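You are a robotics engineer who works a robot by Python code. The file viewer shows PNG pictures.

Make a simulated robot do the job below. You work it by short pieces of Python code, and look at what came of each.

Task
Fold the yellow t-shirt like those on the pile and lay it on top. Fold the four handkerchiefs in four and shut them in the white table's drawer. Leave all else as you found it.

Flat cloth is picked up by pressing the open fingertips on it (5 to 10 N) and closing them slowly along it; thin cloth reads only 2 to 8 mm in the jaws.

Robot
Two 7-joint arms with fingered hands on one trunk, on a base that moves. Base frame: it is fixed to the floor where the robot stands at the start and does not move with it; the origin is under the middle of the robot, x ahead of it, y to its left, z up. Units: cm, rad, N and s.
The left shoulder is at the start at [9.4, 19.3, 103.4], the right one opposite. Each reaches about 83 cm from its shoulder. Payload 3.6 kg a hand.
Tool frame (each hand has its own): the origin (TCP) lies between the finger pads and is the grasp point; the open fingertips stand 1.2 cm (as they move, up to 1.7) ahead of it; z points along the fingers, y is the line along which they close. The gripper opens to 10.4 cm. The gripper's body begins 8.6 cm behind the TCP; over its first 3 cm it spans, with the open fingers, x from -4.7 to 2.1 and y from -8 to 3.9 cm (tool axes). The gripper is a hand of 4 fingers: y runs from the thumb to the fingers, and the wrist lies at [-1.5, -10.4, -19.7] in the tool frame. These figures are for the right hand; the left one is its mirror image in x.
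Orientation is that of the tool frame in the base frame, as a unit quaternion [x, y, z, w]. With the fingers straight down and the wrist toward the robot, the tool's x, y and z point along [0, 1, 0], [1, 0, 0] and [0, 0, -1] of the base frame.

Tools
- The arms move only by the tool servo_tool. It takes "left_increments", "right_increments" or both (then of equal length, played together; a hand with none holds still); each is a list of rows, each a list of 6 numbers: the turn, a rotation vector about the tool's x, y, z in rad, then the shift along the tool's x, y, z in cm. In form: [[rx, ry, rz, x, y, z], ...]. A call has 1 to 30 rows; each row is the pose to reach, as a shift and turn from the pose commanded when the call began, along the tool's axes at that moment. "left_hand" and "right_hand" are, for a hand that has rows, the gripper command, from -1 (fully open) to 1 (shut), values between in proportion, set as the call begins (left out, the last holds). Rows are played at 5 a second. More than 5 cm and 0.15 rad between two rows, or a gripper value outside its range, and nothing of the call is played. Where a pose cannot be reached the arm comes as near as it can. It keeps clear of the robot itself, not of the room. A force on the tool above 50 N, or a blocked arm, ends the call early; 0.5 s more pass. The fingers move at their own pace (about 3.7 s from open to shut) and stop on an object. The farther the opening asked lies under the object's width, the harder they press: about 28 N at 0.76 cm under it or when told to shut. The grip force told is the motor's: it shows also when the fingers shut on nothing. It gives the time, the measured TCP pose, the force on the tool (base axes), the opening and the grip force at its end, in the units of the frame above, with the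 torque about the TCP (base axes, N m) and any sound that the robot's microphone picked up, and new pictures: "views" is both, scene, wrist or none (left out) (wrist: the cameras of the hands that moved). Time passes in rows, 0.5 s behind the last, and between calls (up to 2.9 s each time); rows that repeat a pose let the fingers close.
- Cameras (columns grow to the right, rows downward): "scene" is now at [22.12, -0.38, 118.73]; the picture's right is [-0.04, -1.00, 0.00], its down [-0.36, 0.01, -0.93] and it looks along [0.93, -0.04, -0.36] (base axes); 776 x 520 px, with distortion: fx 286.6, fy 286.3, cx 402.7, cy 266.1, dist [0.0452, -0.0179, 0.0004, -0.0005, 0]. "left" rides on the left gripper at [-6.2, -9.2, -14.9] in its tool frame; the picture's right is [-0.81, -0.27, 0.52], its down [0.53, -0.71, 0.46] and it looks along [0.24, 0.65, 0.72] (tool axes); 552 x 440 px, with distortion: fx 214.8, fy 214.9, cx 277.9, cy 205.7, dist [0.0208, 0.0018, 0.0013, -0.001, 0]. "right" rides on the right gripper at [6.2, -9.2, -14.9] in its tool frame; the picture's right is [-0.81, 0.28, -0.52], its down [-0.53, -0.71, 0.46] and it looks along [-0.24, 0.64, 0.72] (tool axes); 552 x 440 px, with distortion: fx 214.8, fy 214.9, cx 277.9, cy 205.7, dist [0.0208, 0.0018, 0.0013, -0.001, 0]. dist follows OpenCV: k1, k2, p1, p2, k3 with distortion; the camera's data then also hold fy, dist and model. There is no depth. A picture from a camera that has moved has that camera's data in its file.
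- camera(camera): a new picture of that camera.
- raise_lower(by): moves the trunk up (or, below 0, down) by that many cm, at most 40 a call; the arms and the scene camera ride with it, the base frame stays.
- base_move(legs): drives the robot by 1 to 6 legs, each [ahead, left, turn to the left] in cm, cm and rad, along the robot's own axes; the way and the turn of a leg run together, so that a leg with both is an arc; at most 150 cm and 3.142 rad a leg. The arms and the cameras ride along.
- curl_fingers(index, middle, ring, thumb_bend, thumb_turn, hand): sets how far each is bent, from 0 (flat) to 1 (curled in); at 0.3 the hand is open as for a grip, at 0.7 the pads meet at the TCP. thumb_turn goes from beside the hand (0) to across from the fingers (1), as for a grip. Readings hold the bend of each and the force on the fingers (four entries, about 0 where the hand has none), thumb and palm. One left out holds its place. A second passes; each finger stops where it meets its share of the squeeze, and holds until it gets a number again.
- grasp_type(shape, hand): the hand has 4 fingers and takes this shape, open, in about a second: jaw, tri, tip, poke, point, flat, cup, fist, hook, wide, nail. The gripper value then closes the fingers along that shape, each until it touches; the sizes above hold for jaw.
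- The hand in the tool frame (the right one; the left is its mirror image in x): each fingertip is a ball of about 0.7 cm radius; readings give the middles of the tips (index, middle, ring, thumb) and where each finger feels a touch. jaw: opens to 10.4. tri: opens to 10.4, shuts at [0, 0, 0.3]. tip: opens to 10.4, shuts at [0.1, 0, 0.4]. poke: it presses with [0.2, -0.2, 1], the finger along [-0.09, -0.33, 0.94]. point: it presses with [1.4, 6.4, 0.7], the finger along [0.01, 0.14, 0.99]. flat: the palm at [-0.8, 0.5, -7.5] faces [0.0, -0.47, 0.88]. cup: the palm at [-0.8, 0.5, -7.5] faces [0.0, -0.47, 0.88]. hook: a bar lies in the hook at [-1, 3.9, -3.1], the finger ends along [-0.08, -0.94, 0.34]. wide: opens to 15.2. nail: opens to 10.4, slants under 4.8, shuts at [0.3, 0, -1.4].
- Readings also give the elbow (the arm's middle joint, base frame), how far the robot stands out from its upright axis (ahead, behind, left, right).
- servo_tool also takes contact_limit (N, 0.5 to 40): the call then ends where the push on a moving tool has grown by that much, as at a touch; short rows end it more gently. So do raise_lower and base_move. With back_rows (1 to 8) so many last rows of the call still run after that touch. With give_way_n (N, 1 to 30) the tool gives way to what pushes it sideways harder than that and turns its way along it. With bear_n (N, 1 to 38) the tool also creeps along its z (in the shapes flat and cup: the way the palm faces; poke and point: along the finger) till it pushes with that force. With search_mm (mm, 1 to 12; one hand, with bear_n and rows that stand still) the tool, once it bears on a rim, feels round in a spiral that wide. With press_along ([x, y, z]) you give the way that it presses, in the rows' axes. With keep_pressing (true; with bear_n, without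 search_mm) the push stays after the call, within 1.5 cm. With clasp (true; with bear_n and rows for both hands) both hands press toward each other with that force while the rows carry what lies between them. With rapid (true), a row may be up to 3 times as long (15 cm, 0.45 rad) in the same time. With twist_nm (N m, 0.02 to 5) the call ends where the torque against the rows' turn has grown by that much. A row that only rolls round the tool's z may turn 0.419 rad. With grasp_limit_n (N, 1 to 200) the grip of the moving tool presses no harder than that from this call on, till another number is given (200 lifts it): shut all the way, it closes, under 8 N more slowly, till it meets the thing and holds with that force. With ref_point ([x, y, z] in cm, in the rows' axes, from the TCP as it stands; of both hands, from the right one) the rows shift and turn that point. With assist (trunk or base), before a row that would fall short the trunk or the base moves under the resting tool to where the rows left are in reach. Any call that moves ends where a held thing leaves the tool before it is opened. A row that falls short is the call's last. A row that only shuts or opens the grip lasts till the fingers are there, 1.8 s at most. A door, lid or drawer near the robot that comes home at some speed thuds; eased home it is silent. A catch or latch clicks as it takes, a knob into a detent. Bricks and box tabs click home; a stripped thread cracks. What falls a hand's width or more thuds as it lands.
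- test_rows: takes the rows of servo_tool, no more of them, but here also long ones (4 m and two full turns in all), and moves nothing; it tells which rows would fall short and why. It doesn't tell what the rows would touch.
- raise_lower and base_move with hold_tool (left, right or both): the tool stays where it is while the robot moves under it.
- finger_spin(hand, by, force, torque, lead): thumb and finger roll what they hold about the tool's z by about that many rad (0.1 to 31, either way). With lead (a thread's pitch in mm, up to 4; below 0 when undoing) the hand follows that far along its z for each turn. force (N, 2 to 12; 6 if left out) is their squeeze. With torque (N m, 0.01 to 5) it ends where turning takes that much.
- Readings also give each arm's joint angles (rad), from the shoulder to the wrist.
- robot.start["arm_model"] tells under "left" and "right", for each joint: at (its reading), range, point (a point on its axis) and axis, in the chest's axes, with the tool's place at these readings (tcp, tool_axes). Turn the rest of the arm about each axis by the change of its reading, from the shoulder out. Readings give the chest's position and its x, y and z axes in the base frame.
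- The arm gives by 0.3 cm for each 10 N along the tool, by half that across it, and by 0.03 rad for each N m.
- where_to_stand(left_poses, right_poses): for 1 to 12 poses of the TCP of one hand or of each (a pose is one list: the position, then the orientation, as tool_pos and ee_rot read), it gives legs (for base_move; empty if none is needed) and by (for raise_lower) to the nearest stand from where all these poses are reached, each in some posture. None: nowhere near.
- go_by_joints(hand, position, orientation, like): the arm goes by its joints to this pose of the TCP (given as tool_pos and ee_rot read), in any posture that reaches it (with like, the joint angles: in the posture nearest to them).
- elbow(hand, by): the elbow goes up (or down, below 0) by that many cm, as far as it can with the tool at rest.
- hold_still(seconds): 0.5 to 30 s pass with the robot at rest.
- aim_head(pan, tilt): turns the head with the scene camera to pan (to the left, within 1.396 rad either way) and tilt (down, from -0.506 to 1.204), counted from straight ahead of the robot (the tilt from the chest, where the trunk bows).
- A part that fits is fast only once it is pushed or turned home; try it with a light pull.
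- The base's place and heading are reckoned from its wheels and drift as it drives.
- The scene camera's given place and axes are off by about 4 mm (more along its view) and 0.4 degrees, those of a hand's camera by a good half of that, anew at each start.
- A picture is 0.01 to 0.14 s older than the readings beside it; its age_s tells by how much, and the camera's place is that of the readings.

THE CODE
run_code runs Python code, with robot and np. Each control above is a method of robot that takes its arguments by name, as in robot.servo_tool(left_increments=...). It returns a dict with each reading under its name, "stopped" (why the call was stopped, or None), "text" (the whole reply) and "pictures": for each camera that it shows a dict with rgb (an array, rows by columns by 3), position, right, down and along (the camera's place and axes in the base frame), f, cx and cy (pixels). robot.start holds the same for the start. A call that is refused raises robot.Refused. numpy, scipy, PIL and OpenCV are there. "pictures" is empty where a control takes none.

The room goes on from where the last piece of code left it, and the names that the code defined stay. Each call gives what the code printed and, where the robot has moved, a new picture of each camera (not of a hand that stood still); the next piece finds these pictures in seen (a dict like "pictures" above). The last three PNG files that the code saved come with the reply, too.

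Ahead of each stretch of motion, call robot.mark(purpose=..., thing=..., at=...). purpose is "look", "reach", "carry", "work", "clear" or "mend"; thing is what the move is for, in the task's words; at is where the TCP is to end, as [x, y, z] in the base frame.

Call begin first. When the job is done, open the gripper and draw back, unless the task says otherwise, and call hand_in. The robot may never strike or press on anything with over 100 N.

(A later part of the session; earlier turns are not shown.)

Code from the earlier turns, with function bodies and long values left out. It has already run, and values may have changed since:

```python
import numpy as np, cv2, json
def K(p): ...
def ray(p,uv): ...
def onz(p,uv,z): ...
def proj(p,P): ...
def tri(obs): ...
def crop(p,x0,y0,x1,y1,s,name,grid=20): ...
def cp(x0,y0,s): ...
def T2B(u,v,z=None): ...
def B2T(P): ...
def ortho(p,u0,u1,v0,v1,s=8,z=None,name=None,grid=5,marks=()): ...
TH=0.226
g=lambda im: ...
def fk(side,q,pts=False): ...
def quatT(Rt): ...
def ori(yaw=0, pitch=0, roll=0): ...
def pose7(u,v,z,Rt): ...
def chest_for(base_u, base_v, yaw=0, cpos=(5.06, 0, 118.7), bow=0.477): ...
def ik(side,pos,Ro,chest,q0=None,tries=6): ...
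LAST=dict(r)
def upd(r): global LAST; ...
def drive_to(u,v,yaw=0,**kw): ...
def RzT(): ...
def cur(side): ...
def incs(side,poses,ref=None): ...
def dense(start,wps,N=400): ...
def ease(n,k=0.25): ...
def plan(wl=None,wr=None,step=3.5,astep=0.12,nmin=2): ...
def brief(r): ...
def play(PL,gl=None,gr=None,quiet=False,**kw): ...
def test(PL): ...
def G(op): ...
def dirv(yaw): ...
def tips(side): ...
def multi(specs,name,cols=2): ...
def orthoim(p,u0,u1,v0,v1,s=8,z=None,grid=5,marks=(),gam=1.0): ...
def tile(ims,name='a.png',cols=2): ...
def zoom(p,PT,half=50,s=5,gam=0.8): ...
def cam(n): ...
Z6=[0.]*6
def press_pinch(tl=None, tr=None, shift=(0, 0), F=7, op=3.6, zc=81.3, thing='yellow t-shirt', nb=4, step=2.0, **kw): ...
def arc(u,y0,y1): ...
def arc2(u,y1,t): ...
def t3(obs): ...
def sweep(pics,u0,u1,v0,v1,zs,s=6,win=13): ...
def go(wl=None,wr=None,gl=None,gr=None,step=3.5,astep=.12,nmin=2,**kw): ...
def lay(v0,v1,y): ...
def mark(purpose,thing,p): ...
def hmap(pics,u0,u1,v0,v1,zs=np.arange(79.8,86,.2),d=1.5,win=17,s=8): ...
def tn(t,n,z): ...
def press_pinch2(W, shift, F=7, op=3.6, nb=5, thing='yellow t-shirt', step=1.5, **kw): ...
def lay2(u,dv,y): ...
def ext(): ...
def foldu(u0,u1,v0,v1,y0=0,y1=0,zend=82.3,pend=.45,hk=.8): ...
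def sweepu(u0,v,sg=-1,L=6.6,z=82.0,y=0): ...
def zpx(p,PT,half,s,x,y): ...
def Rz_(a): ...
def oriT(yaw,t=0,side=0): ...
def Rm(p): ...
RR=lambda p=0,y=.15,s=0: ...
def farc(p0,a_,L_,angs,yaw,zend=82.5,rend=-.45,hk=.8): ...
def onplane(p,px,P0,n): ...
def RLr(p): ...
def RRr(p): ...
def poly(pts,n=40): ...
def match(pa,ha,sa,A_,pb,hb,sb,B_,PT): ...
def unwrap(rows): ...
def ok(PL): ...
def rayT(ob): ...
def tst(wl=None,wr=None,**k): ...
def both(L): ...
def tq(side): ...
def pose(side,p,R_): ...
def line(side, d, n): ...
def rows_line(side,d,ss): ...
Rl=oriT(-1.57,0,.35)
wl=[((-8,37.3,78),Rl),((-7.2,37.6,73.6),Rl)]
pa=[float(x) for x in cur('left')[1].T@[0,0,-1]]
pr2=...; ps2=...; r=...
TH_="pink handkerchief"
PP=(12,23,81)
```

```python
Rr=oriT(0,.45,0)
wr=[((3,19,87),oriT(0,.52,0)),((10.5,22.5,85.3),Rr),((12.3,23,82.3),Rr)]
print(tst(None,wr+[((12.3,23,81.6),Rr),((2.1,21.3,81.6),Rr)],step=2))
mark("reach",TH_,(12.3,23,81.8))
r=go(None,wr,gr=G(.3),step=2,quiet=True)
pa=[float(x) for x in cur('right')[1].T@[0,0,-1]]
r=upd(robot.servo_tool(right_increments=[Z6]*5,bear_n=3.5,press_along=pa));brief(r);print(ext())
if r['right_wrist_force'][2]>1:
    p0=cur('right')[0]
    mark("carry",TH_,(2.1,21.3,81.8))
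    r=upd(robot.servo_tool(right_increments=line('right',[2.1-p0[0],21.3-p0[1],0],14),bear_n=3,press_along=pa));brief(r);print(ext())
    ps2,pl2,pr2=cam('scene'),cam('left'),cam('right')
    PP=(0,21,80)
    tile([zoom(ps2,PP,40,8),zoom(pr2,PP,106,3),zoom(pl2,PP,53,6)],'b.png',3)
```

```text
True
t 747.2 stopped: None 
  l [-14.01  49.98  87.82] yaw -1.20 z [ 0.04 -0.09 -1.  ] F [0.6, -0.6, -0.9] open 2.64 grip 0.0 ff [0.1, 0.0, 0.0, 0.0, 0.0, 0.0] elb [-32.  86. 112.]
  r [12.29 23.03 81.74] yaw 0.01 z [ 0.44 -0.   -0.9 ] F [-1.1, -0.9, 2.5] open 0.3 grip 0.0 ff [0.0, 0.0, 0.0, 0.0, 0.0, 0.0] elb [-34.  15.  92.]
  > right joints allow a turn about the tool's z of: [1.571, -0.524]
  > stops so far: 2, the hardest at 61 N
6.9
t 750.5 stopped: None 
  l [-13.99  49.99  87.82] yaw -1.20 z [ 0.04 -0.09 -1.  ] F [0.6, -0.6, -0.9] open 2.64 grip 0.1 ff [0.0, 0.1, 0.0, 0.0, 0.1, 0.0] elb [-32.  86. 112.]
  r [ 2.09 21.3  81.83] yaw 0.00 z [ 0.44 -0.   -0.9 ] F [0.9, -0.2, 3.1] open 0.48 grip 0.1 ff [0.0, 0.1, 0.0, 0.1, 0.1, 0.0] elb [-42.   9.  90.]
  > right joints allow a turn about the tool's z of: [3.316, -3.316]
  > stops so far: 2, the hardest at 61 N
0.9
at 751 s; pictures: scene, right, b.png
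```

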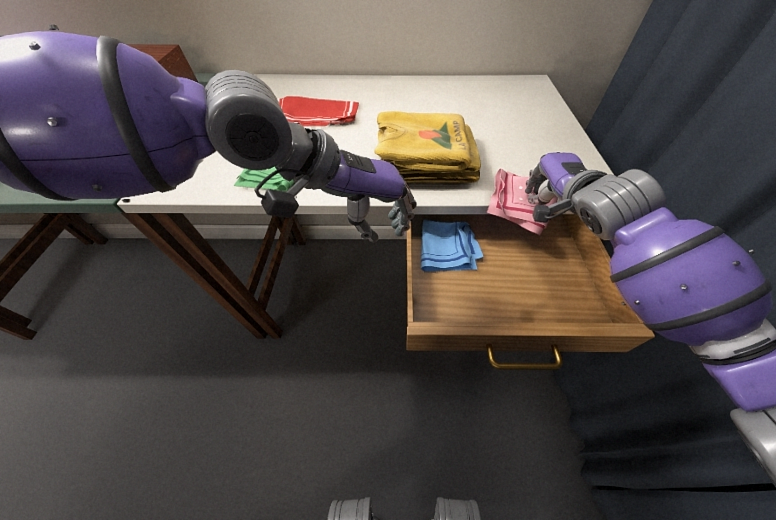

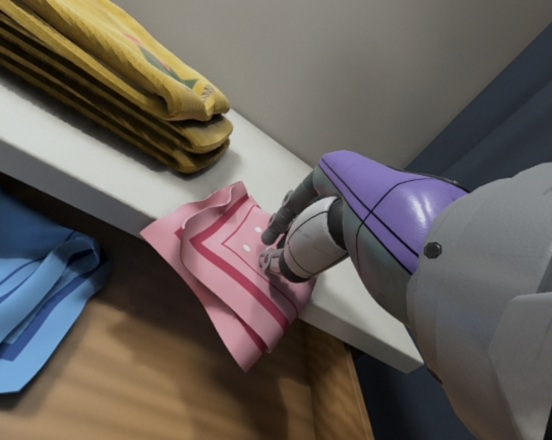

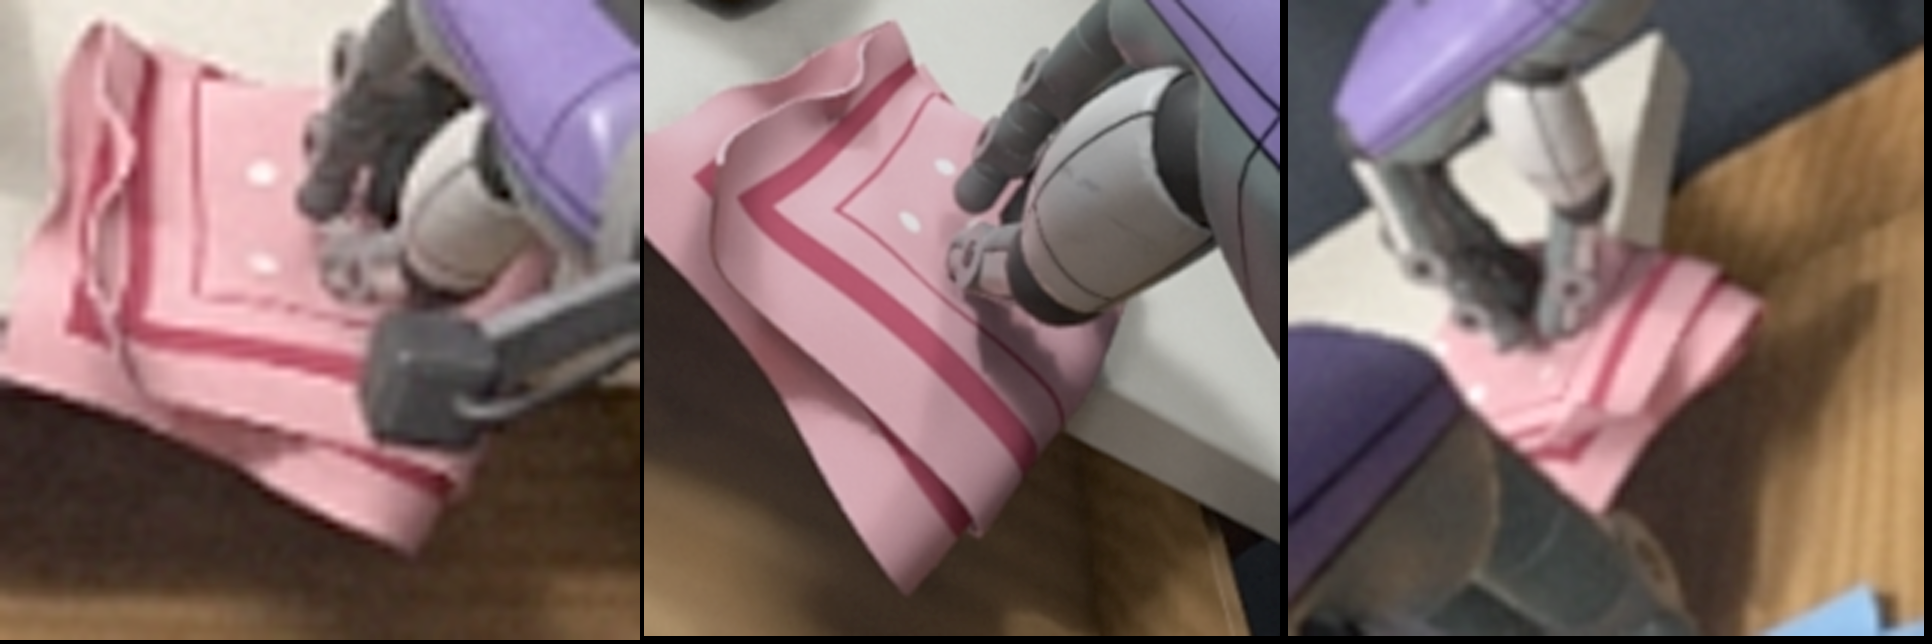

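```python
print('L corner',t3([zpx(ps2,PP,40,8,0,378),zpx(pr2,PP,106,3,-2,238)]))
print('R corner',t3([zpx(ps2,PP,40,8,415,553),zpx(pr2,PP,106,3,908-644,596)]))
print('R outer',t3([zpx(ps2,PP,40,8,462,497),zpx(pr2,PP,106,3,978-644,537)]))
print('band corner',t3([zpx(ps2,PP,40,8,132,345),zpx(pr2,PP,106,3,742-644,200)]))
print('near edge');match(ps2,40,8,[(80,400),(160,425),(240,468),(330,520)],pr2,106,3,[(0,238),(110,340),(150,410),(210,520),(264,596)],PP)
print('far L',t3([zpx(ps2,PP,40,8,100,25),zpx(pr2,PP,106,3,893-644,20)]))
tile([orthoim(p,-10,15,8,34,24,z=80.6) for p in(ps2,pr2,pl2)],'c.png',3)
```

```text
L corner (array([-0.18, 28.94, 78.07]), [0.28, 0.28])
R corner (array([-4.45, 19.01, 76.28]), [0.51, 0.51])
R outer (array([-1.72, 16.58, 75.3 ]), [0.46, 0.46])
band corner (array([-3.49, 27.48, 82.88]), [0.11, 0.11])
near edge
[ 80 400] [-2.9 28.  80.4] 0.01 [ 25. 261.]
[160 425] [-3.  25.7 79.6] 0.02 [108. 339.]
[240 468] [-4.  23.8 79.1] 0.0 [165. 437.]
[330 520] [-4.9 21.4 78. ] 0.02 [231. 550.]
far L (array([ 8.36, 26.36, 82.91]), [0.34, 0.34])
at 751 s; pictures: c.png
```

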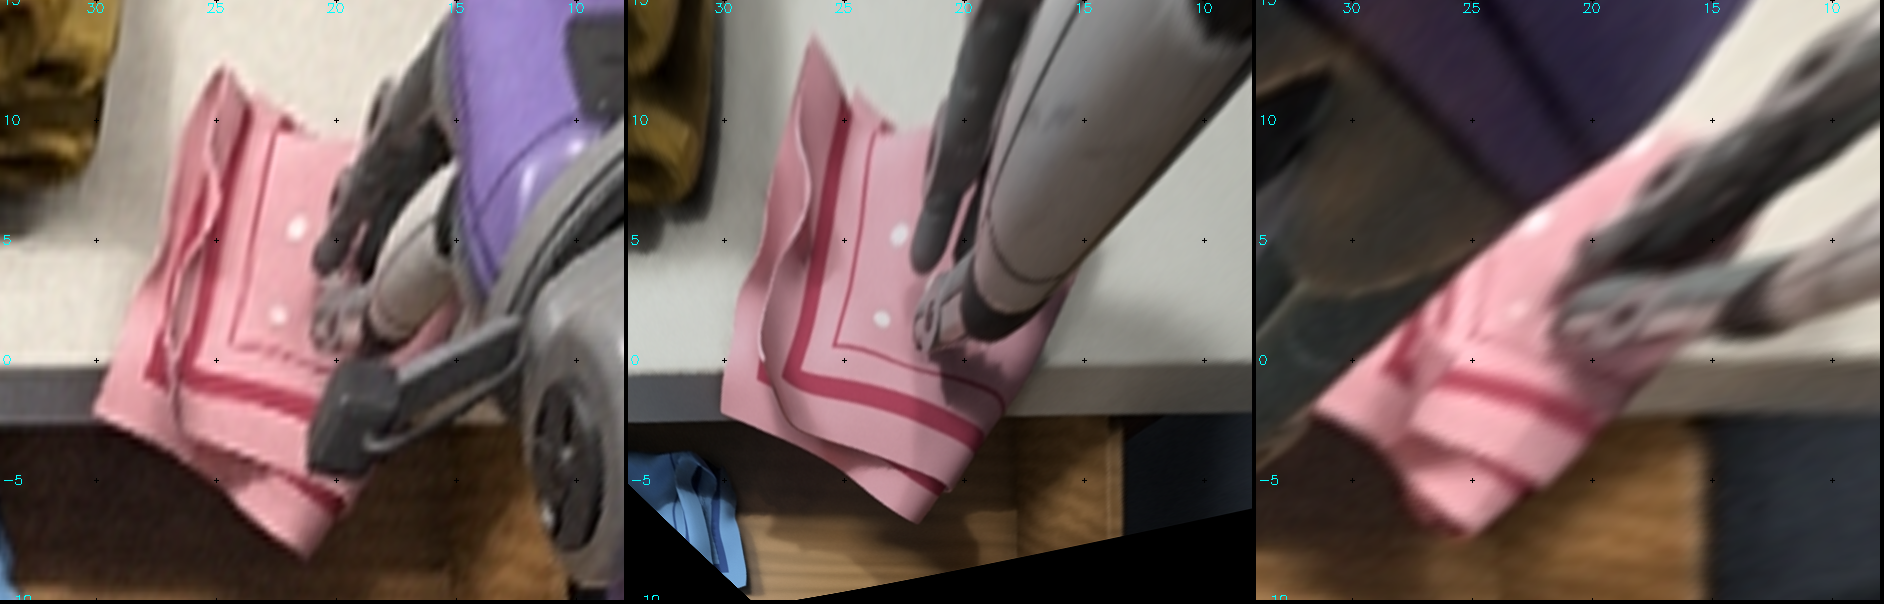

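```python
print('R corner',t3([zpx(ps2,PP,40,8,415,553),zpx(pr2,PP,106,3,908-644,596),zpx(pl2,PP,53,6,475,305)]))
print('L corner',t3([zpx(ps2,PP,40,8,0,378),zpx(pr2,PP,106,3,-2,238),zpx(pl2,PP,53,6,317,515)]))
Rr=oriT(-.3,.75,0)
wr=[((1,21.6,84.5),oriT(-.05,.5,0)),((-4.5,23.8,84.8),oriT(-.2,.65,0)),((-7.5,25,82),Rr),((-7,24.9,79.8),Rr)]
print(tst(None,wr+[((-1.3,23.1,80.3),Rr)],step=2))
mark("reach",TH_,(-1.3,23.1,80.3))
r=go(None,wr,gr=G(5),step=1.6,astep=.08);print(ext())
ps2,pl2,pr2=cam('scene'),cam('left'),cam('right')
PP=(-2,23,80)
tile([zoom(ps2,PP,40,7),zoom(pr2,PP,93,3),zoom(pl2,PP,56,5)],'b.png',3)
print(tips('right').round(1))
```

```text
R corner (array([-4.54, 19.16, 76.61]), [0.53, 0.52, 0.23])
L corner (array([-0.06, 28.94, 78.13]), [0.16, 0.41, 0.25])
True
t 753.9 stopped: None 
  l [-13.98  49.98  87.82] yaw -1.20 z [ 0.04 -0.09 -1.  ] F [0.5, -0.6, -0.8] open 2.64 grip 0.0 ff [0.0, 0.1, 0.0, 0.0, 0.1, 0.0] elb [-32.  86. 112.]
  r [-7.03 24.92 79.55] yaw -0.30 z [ 0.65 -0.2  -0.73] F [-0.1, -0.5, -0.4] open 5.1 grip 0.1 ff [0.1, 0.0, 0.1, 0.0, 0.1, 0.0] elb [-53.  17.  82.]
  > right joints allow a turn about the tool's z of: [1.571, -5.411]
  > stops so far: 2, the hardest at 61 N
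9.9
[[-4.3 24.7 81.5]
 [-4.8 23.1 81.4]
 [-5.6 21.6 81.7]
 [-9.3 25.6 77.2]]
at 754 s; pictures: scene, right, b.png
```

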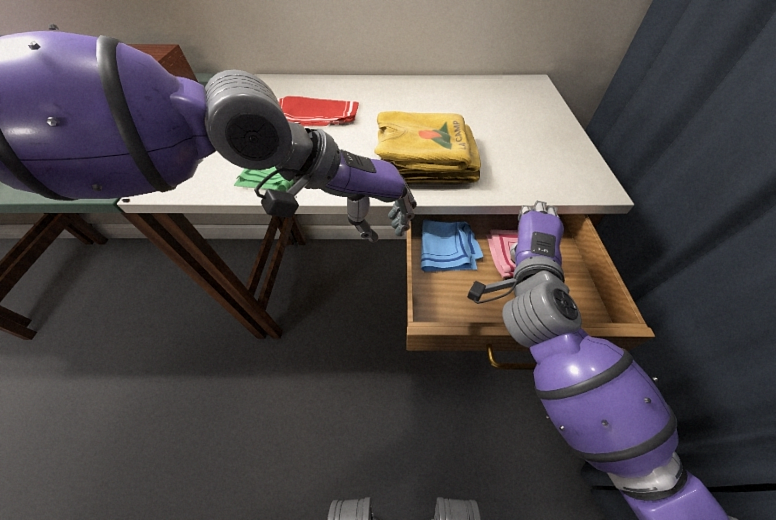

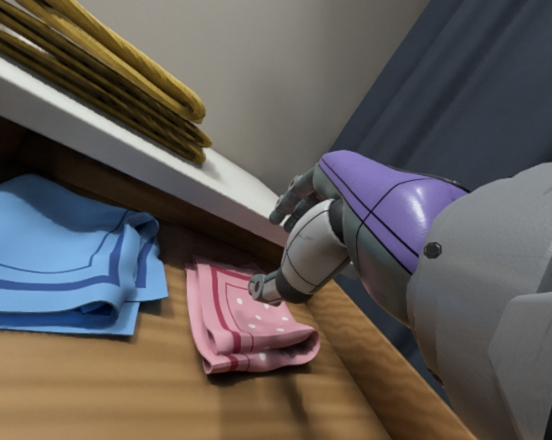

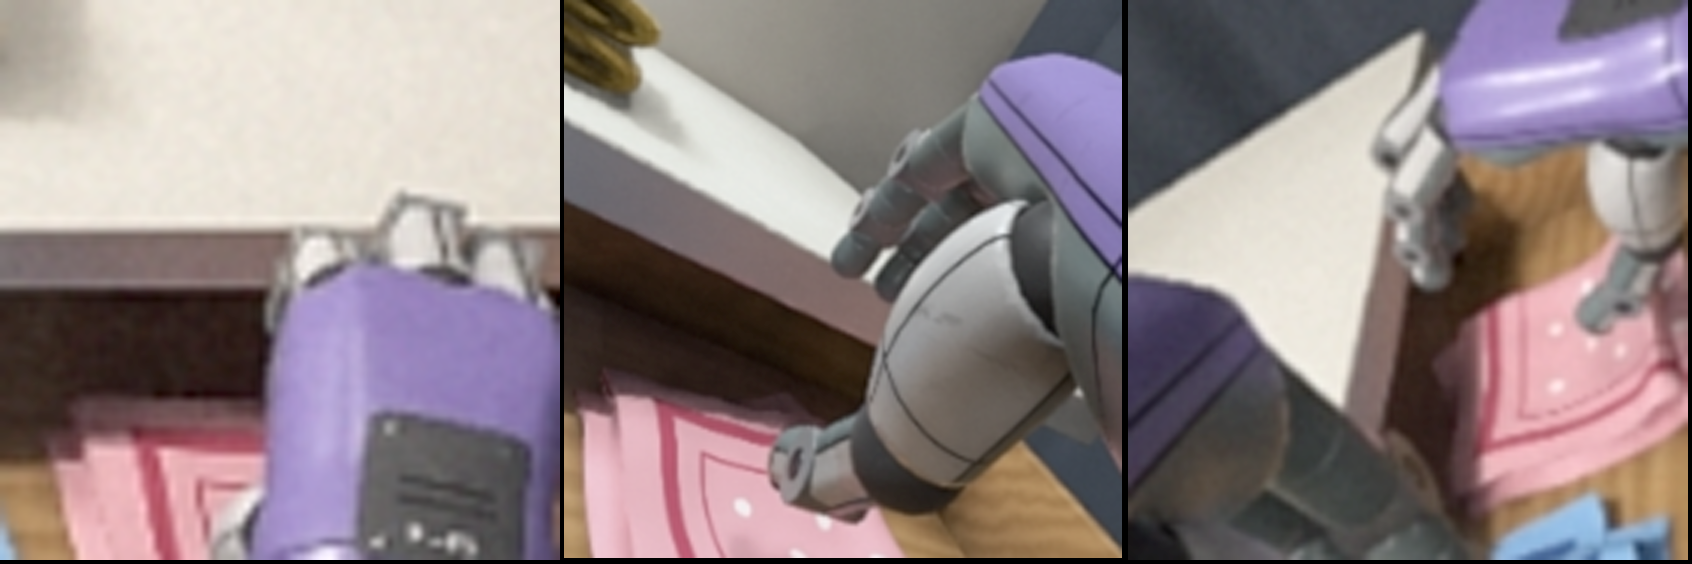

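```python
MEND=True
mark("look",TH_,(-10,14,90))
r=go(None,[((-9,22,84),oriT(-.2,.55,0)),((-8,12,90),oriT(0,.35,.1))],gr=G(2.6),step=2,astep=.08);print(ext())
ps2,pl2,pr2=cam('scene'),cam('left'),cam('right')
PP=(-6,21,72)
tile([zoom(ps2,PP,50,6),zoom(pr2,PP,75,4),zoom(pl2,PP,50,6)],'b.png',3)
tile([orthoim(p,-18,7,7,33,23,z=72) for p in(ps2,pr2,pl2)],'c.png',3)
```

```text
t 756.7 stopped: None 
  l [-13.98  49.97  87.81] yaw -1.20 z [ 0.04 -0.09 -1.  ] F [0.6, -0.8, -1.0] open 2.64 grip 0.0 ff [0.1, 0.0, 0.0, 0.0, 0.0, 0.1] elb [-32.  86. 112.]
  r [-8.01 11.99 90.12] yaw -0.03 z [ 0.35  0.1  -0.93] F [0.0, -0.4, -0.6] open 2.64 grip 0.1 ff [0.0, 0.1, 0.0, 0.1, 0.0, 0.1] elb [-51.  -1.  98.]
  > right joints allow a turn about the tool's z of: [2.443, -3.316]
  > stops so far: 2, the hardest at 61 N
-8.1
at 757 s; pictures: scene, right, b.png, c.png
```

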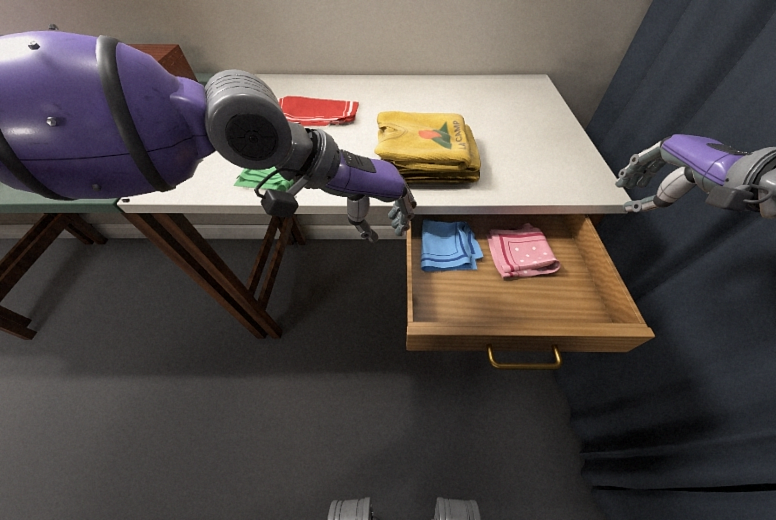

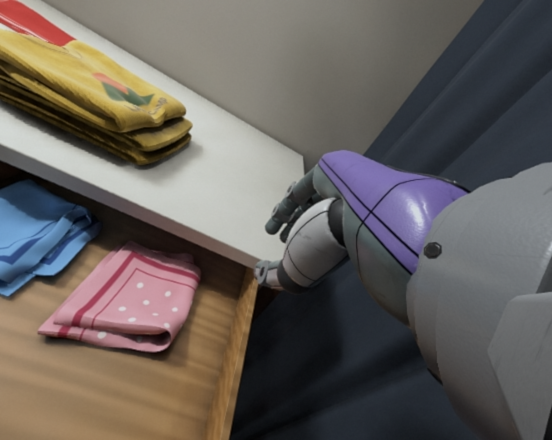

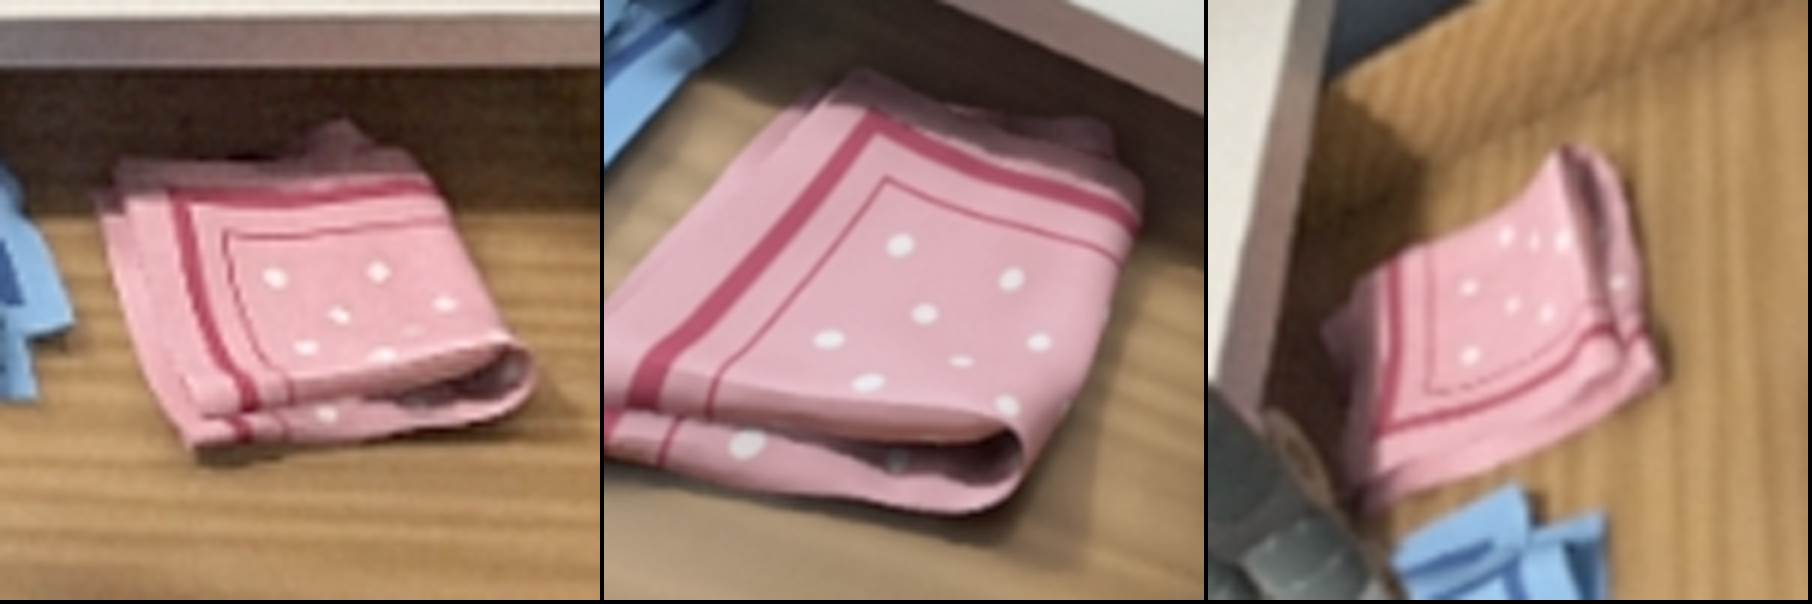

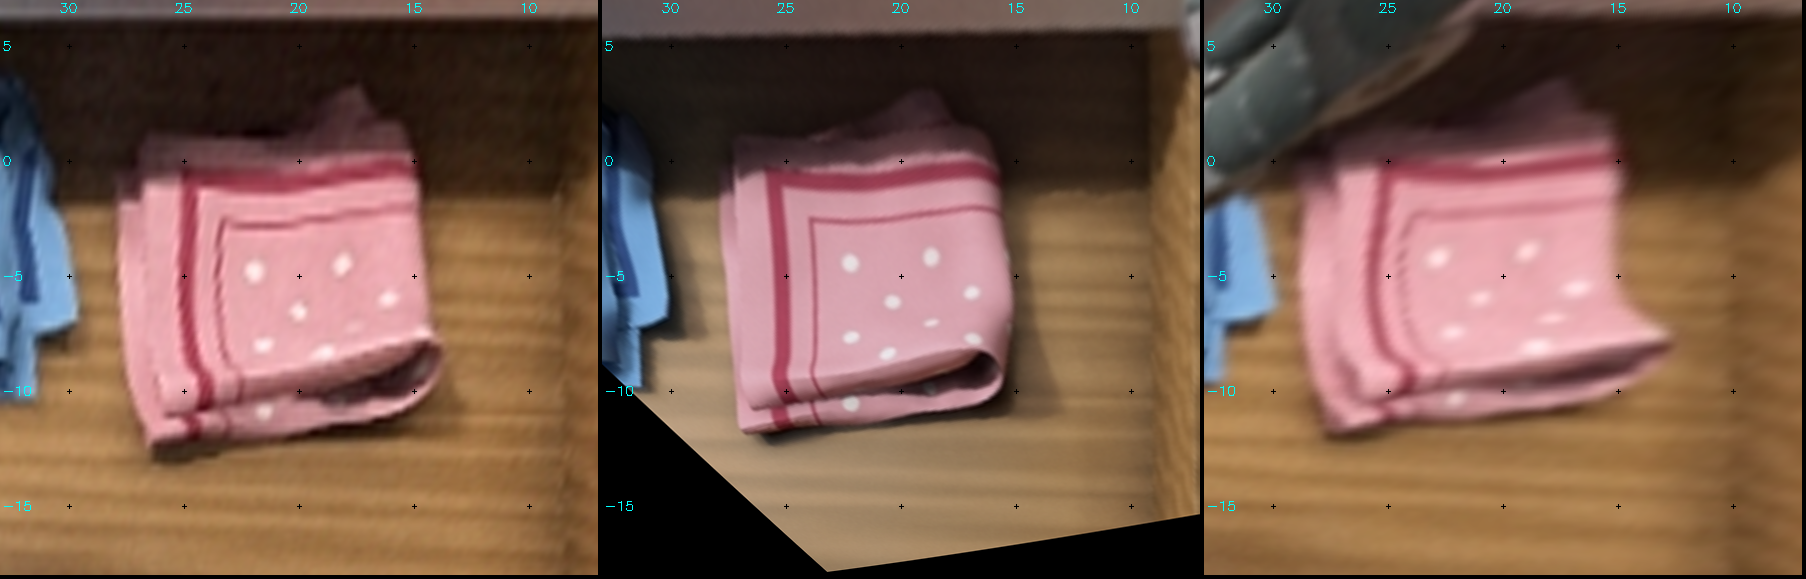

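```python
print('loop top',t3([zpx(ps2,PP,50,6,505,335),zpx(pr2,PP,75,4,395,412),zpx(pl2,PP,50,6,362,148)]))
MEND=False
Rr=oriT(0,.42,0)
wr=[((-8.5,18,83),oriT(0,.4,.05)),((-5.2,21,76.5),Rr),((-4.5,21.2,73.2),Rr)]
PL=plan(None,wr,step=2.2)
if tst(None,wr+[((-4.5,21.2,72.6),Rr),((-2,21.2,72.6),Rr)],step=2):
    mark("reach",TH_,(-4.5,21.2,72.8))
    r=play(PL,None,G(.3),quiet=True)
    pa=[float(x) for x in cur('right')[1].T@[0,0,-1]]
    r=upd(robot.servo_tool(right_increments=[Z6]*5,bear_n=3.5,press_along=pa));brief(r);print(ext())
    if r['right_wrist_force'][2]>1:
        mark("work",TH_,(-2,21.2,72.8))
        r=upd(robot.servo_tool(right_increments=line('right',[2.5,0,0],6),bear_n=3,press_along=pa));brief(r)
```

```text
loop top (array([-9.56, 16.71, 74.78]), [0.47, 0.36, 0.34])
t 761.1 stopped: None 
  l [-13.98  49.98  87.81] yaw -1.20 z [ 0.04 -0.09 -1.  ] F [0.6, -0.6, -0.9] open 2.64 grip 0.1 ff [0.0, 0.0, 0.0, 0.0, 0.0, 0.0] elb [-32.  86. 112.]
  r [-4.53 21.23 72.69] yaw -0.00 z [ 0.41  0.   -0.91] F [-0.1, -0.3, 2.1] open 0.42 grip 0.1 ff [0.1, 0.0, 0.0, 0.1, 0.0, 0.0] elb [-49.  10.  86.]
  > right joints allow a turn about the tool's z of: [3.84, -0.698]
  > stops so far: 2, the hardest at 61 N
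2.9
t 762.8 stopped: None 
  l [-14.05  49.97  87.85] yaw -1.20 z [ 0.04 -0.09 -1.  ] F [0.6, -0.6, -1.0] open 2.64 grip 0.1 ff [0.1, 0.0, 0.0, 0.1, 0.1, 0.0] elb [-32.  86. 112.]
  r [-2.2  21.17 72.86] yaw -0.01 z [ 0.41  0.   -0.91] F [-7.5, -2.7, 2.6] open 0.21 grip 0.0 ff [0.0, 6.1, 0.0, 0.0, 0.0, 0.0] elb [-47.  11.  86.]
  > right joints allow a turn about the tool's z of: [3.491, -0.698]
  > stops so far: 2, the hardest at 61 N
at 763 s; pictures: scene, right
```

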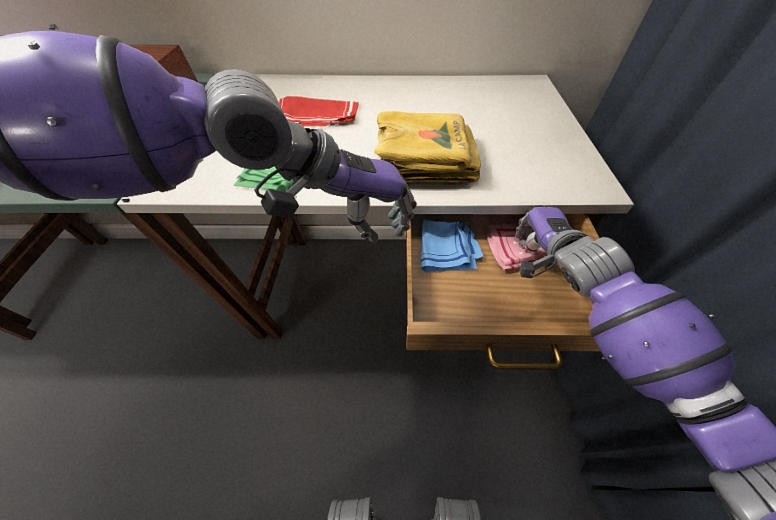

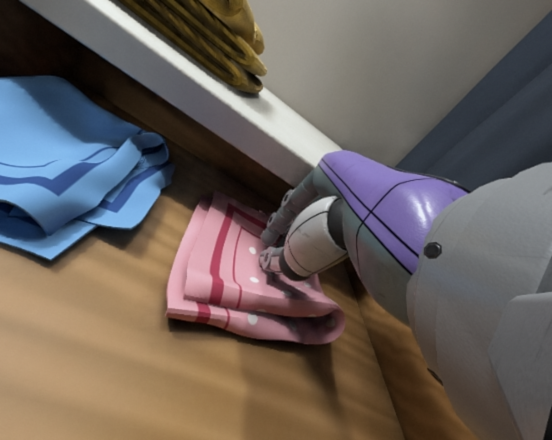

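```python
mark("work",TH_,(-6.3,16.8,72.7))
r=go(None,[((-3.2,20.8,75),Rr),((-5.6,17.8,77.3),Rr),((-6.3,16.8,75.8),Rr),((-6.3,16.8,73.2),Rr)],step=1.4,quiet=True)
r=upd(robot.servo_tool(right_increments=[Z6]*4,bear_n=6,press_along=pa));brief(r)
mark("clear",TH_,(-10,20,92))
r=go(None,[((-6.8,16.8,77),Rr),((-10,19,86),oriT(0,.42,.05)),((-10,22,93),oriT(0,.4,.1))],gr=G(3),step=2.4);print(ext())
ps2,pl2,pr2=cam('scene'),cam('left'),cam('right')
PP=(-4,21,72)
tile([zoom(ps2,PP,50,6),zoom(pr2,PP,75,4),zoom(pl2,PP,50,6)],'b.png',3)
tile([orthoim(p,-18,7,7,33,23,z=72) for p in(ps2,pr2,pl2)],'c.png',3)
```

```text
t 766.9 stopped: None 
  l [-14.    50.    87.82] yaw -1.20 z [ 0.04 -0.09 -1.  ] F [0.6, -0.7, -1.0] open 2.64 grip 0.1 ff [0.0, 0.0, 0.1, 0.0, 0.1, 0.1] elb [-32.  86. 112.]
  r [-6.08 16.79 72.7 ] yaw 0.00 z [ 0.4  -0.   -0.92] F [-0.4, 0.2, 4.3] open 0.42 grip 0.2 ff [0.1, 0.1, 0.0, 0.1, 0.0, 0.0] elb [-51.   7.  88.]
  > right joints allow a turn about the tool's z of: [4.014, -0.524]
  > stops so far: 2, the hardest at 61 N
t 769.7 stopped: None 
  l [-13.97  49.98  87.81] yaw -1.20 z [ 0.04 -0.09 -1.  ] F [0.6, -0.7, -0.9] open 2.64 grip 0.0 ff [0.0, 0.1, 0.1, 0.0, 0.0, 0.0] elb [-32.  86. 112.]
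  r [-10.03  21.98  92.82] yaw -0.03 z [ 0.39  0.09 -0.92] F [-0.1, -0.5, -0.7] open 3.0 grip 0.1 ff [0.0, 0.0, 0.0, 0.0, 0.0, 0.1] elb [-47.   3.  93.]
  > right joints allow a turn about the tool's z of: [0.873, -4.014]
  > stops so far: 2, the hardest at 61 N
-5.1
at 770 s; pictures: scene, right, b.png, c.png
```

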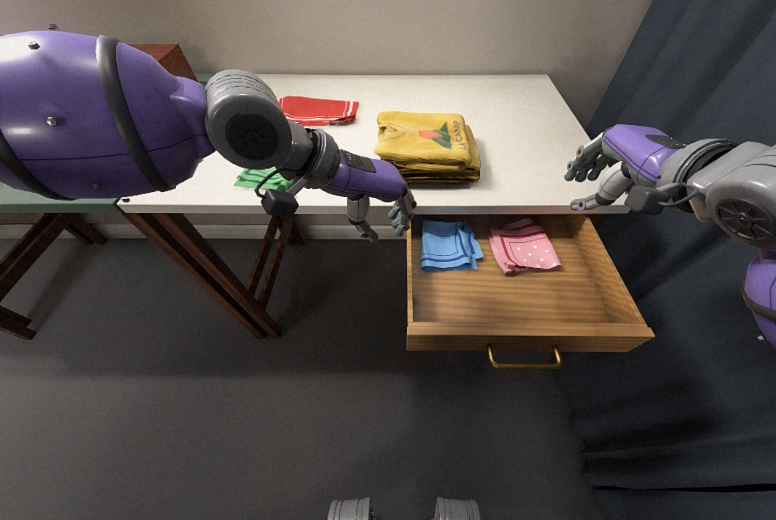

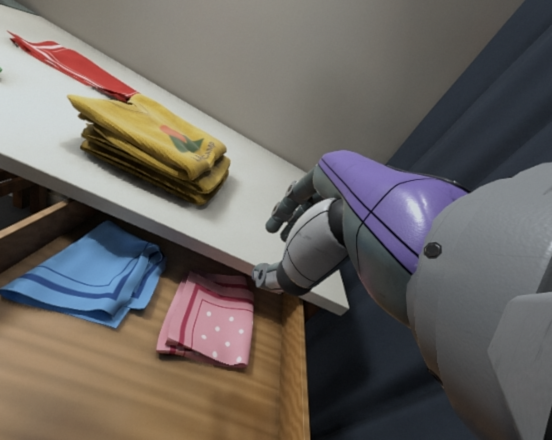

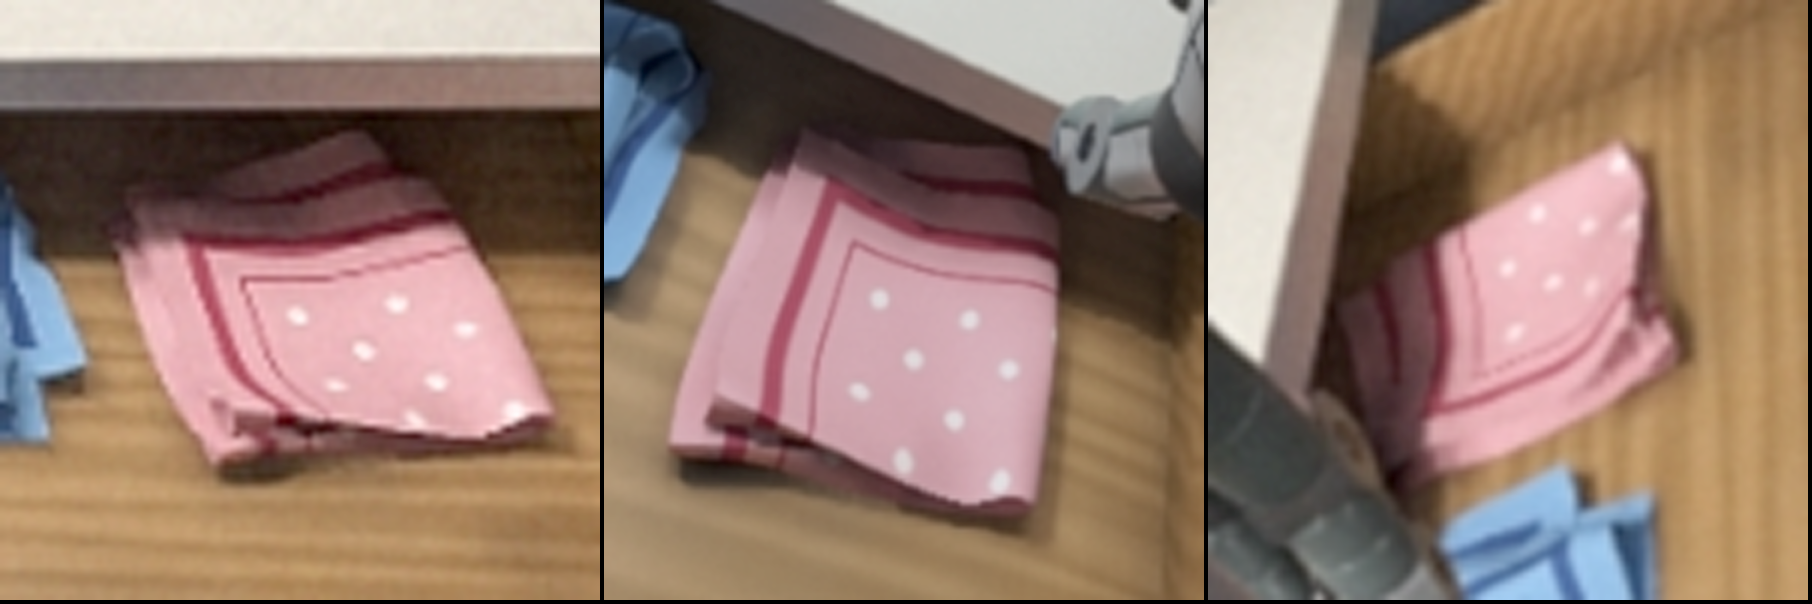

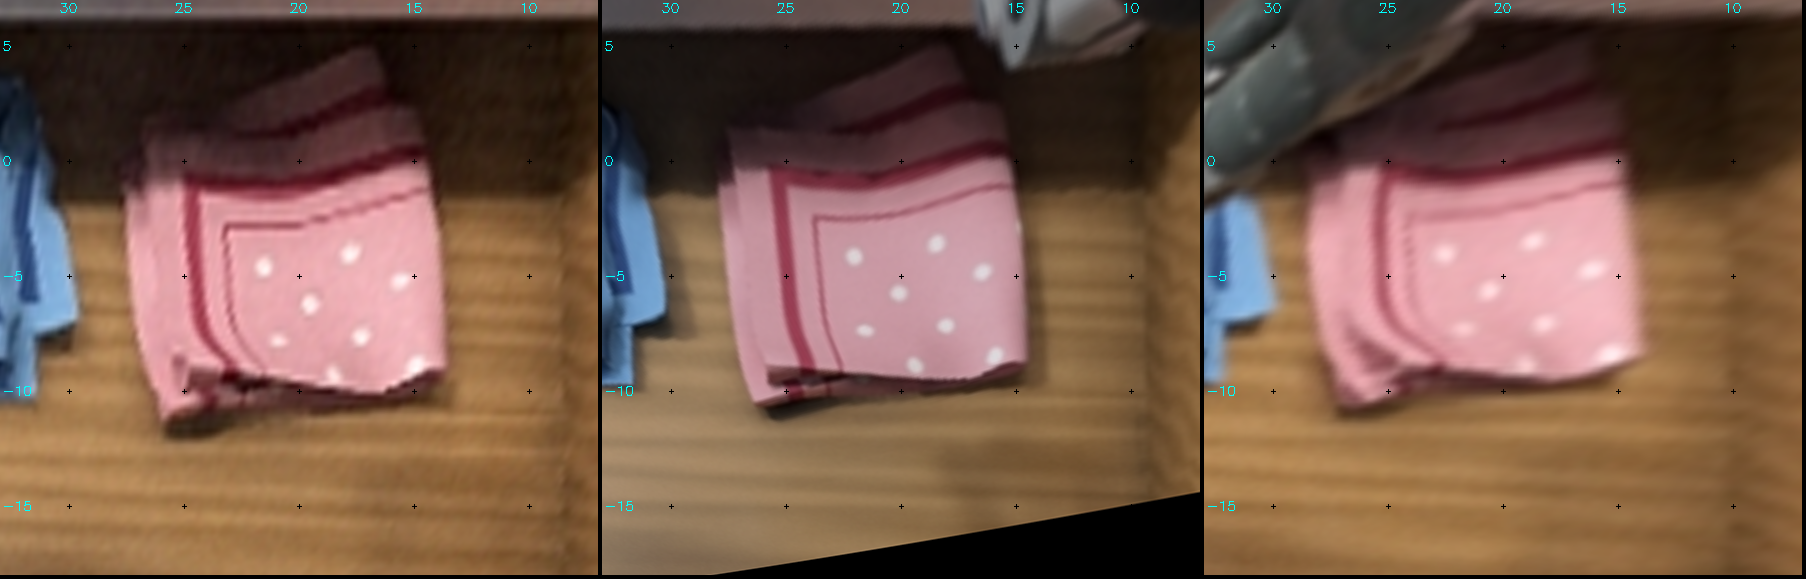

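```python
def drive_via(pts):
    x,y,h=LAST['robot x, y, heading'];p=np.array([x,y]);legs=[]
    for u,v in pts:
        t=T2B(u,v)[:2];d=np.array([[np.cos(h),np.sin(h)],[-np.sin(h),np.cos(h)]])@(t-p);p=t
        legs.append([float(d[0]),float(d[1]),0.])
    r=upd(robot.base_move(legs=legs));x,y,h=r['robot x, y, heading'];print('base',B2T([x,y,0])[:2],round(h-TH,3),r['stopped']);return r
TH_="red handkerchief"
mark("reach",TH_,(23.5,77.5,88))
r=drive_via([(-47,72),(-25,74)]);brief(r)
```

```text
base [-25.38  73.3 ] 0.012 None
t 774.1 stopped: None 
  l [23.98 77.11 87.81] yaw -1.19 z [ 0.04 -0.09 -1.  ] F [0.6, -0.2, -0.7] open 2.64 grip 0.1 ff [0.0, 0.1, 0.0, 0.0, 0.0, 0.0] elb [  6. 113. 112.]
  r [28.13 49.19 92.78] yaw -0.03 z [ 0.38  0.09 -0.92] F [-0.2, -0.7, -0.6] open 3.0 grip 0.1 ff [0.1, 0.0, 0.0, 0.1, 0.0, 0.1] elb [-9. 30. 93.]
  > stops so far: 2, the hardest at 61 N
at 774 s; pictures: scene, right, left
```

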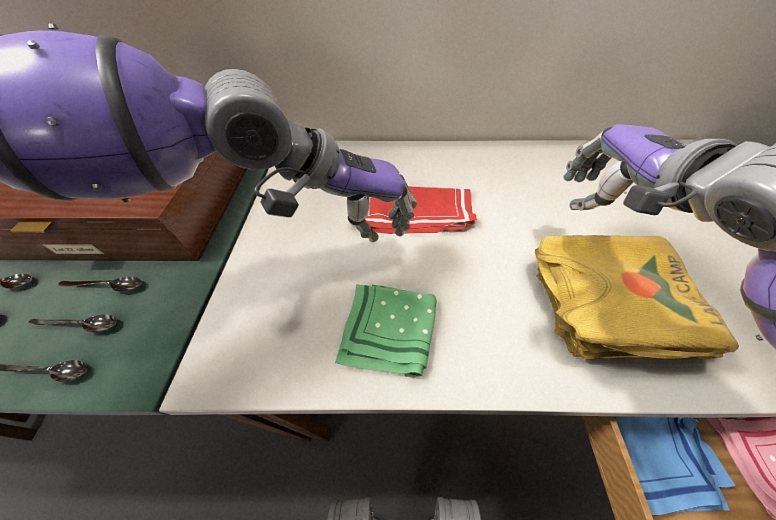

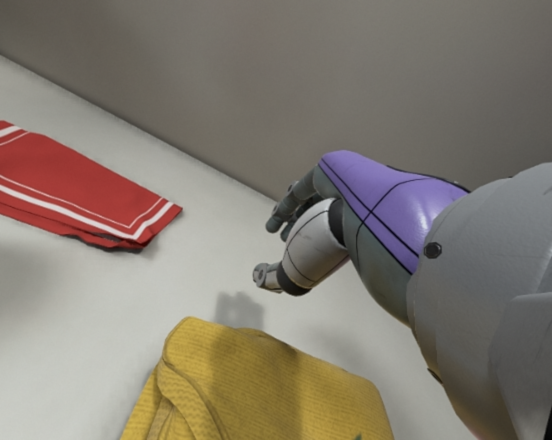

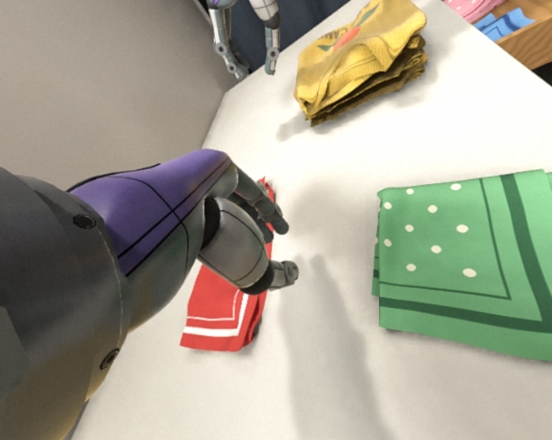

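```python
ps2,pl2,pr2=cam('scene'),cam('left'),cam('right')
tile([orthoim(p,-2,48,54,92,15,z=80.5) for p in(ps2,pl2,pr2)],'c.png',3)
tile([zoom(ps2,(12,76,81),60,5),zoom(ps2,(36,72,81),75,4),zoom(pr2,(36,66,81),100,3),zoom(pl2,(14,76,81),100,3),zoom(pl2,(36,80,81),60,5)],'b.png',3)
```

```text
at 774 s; pictures: c.png, b.png
```

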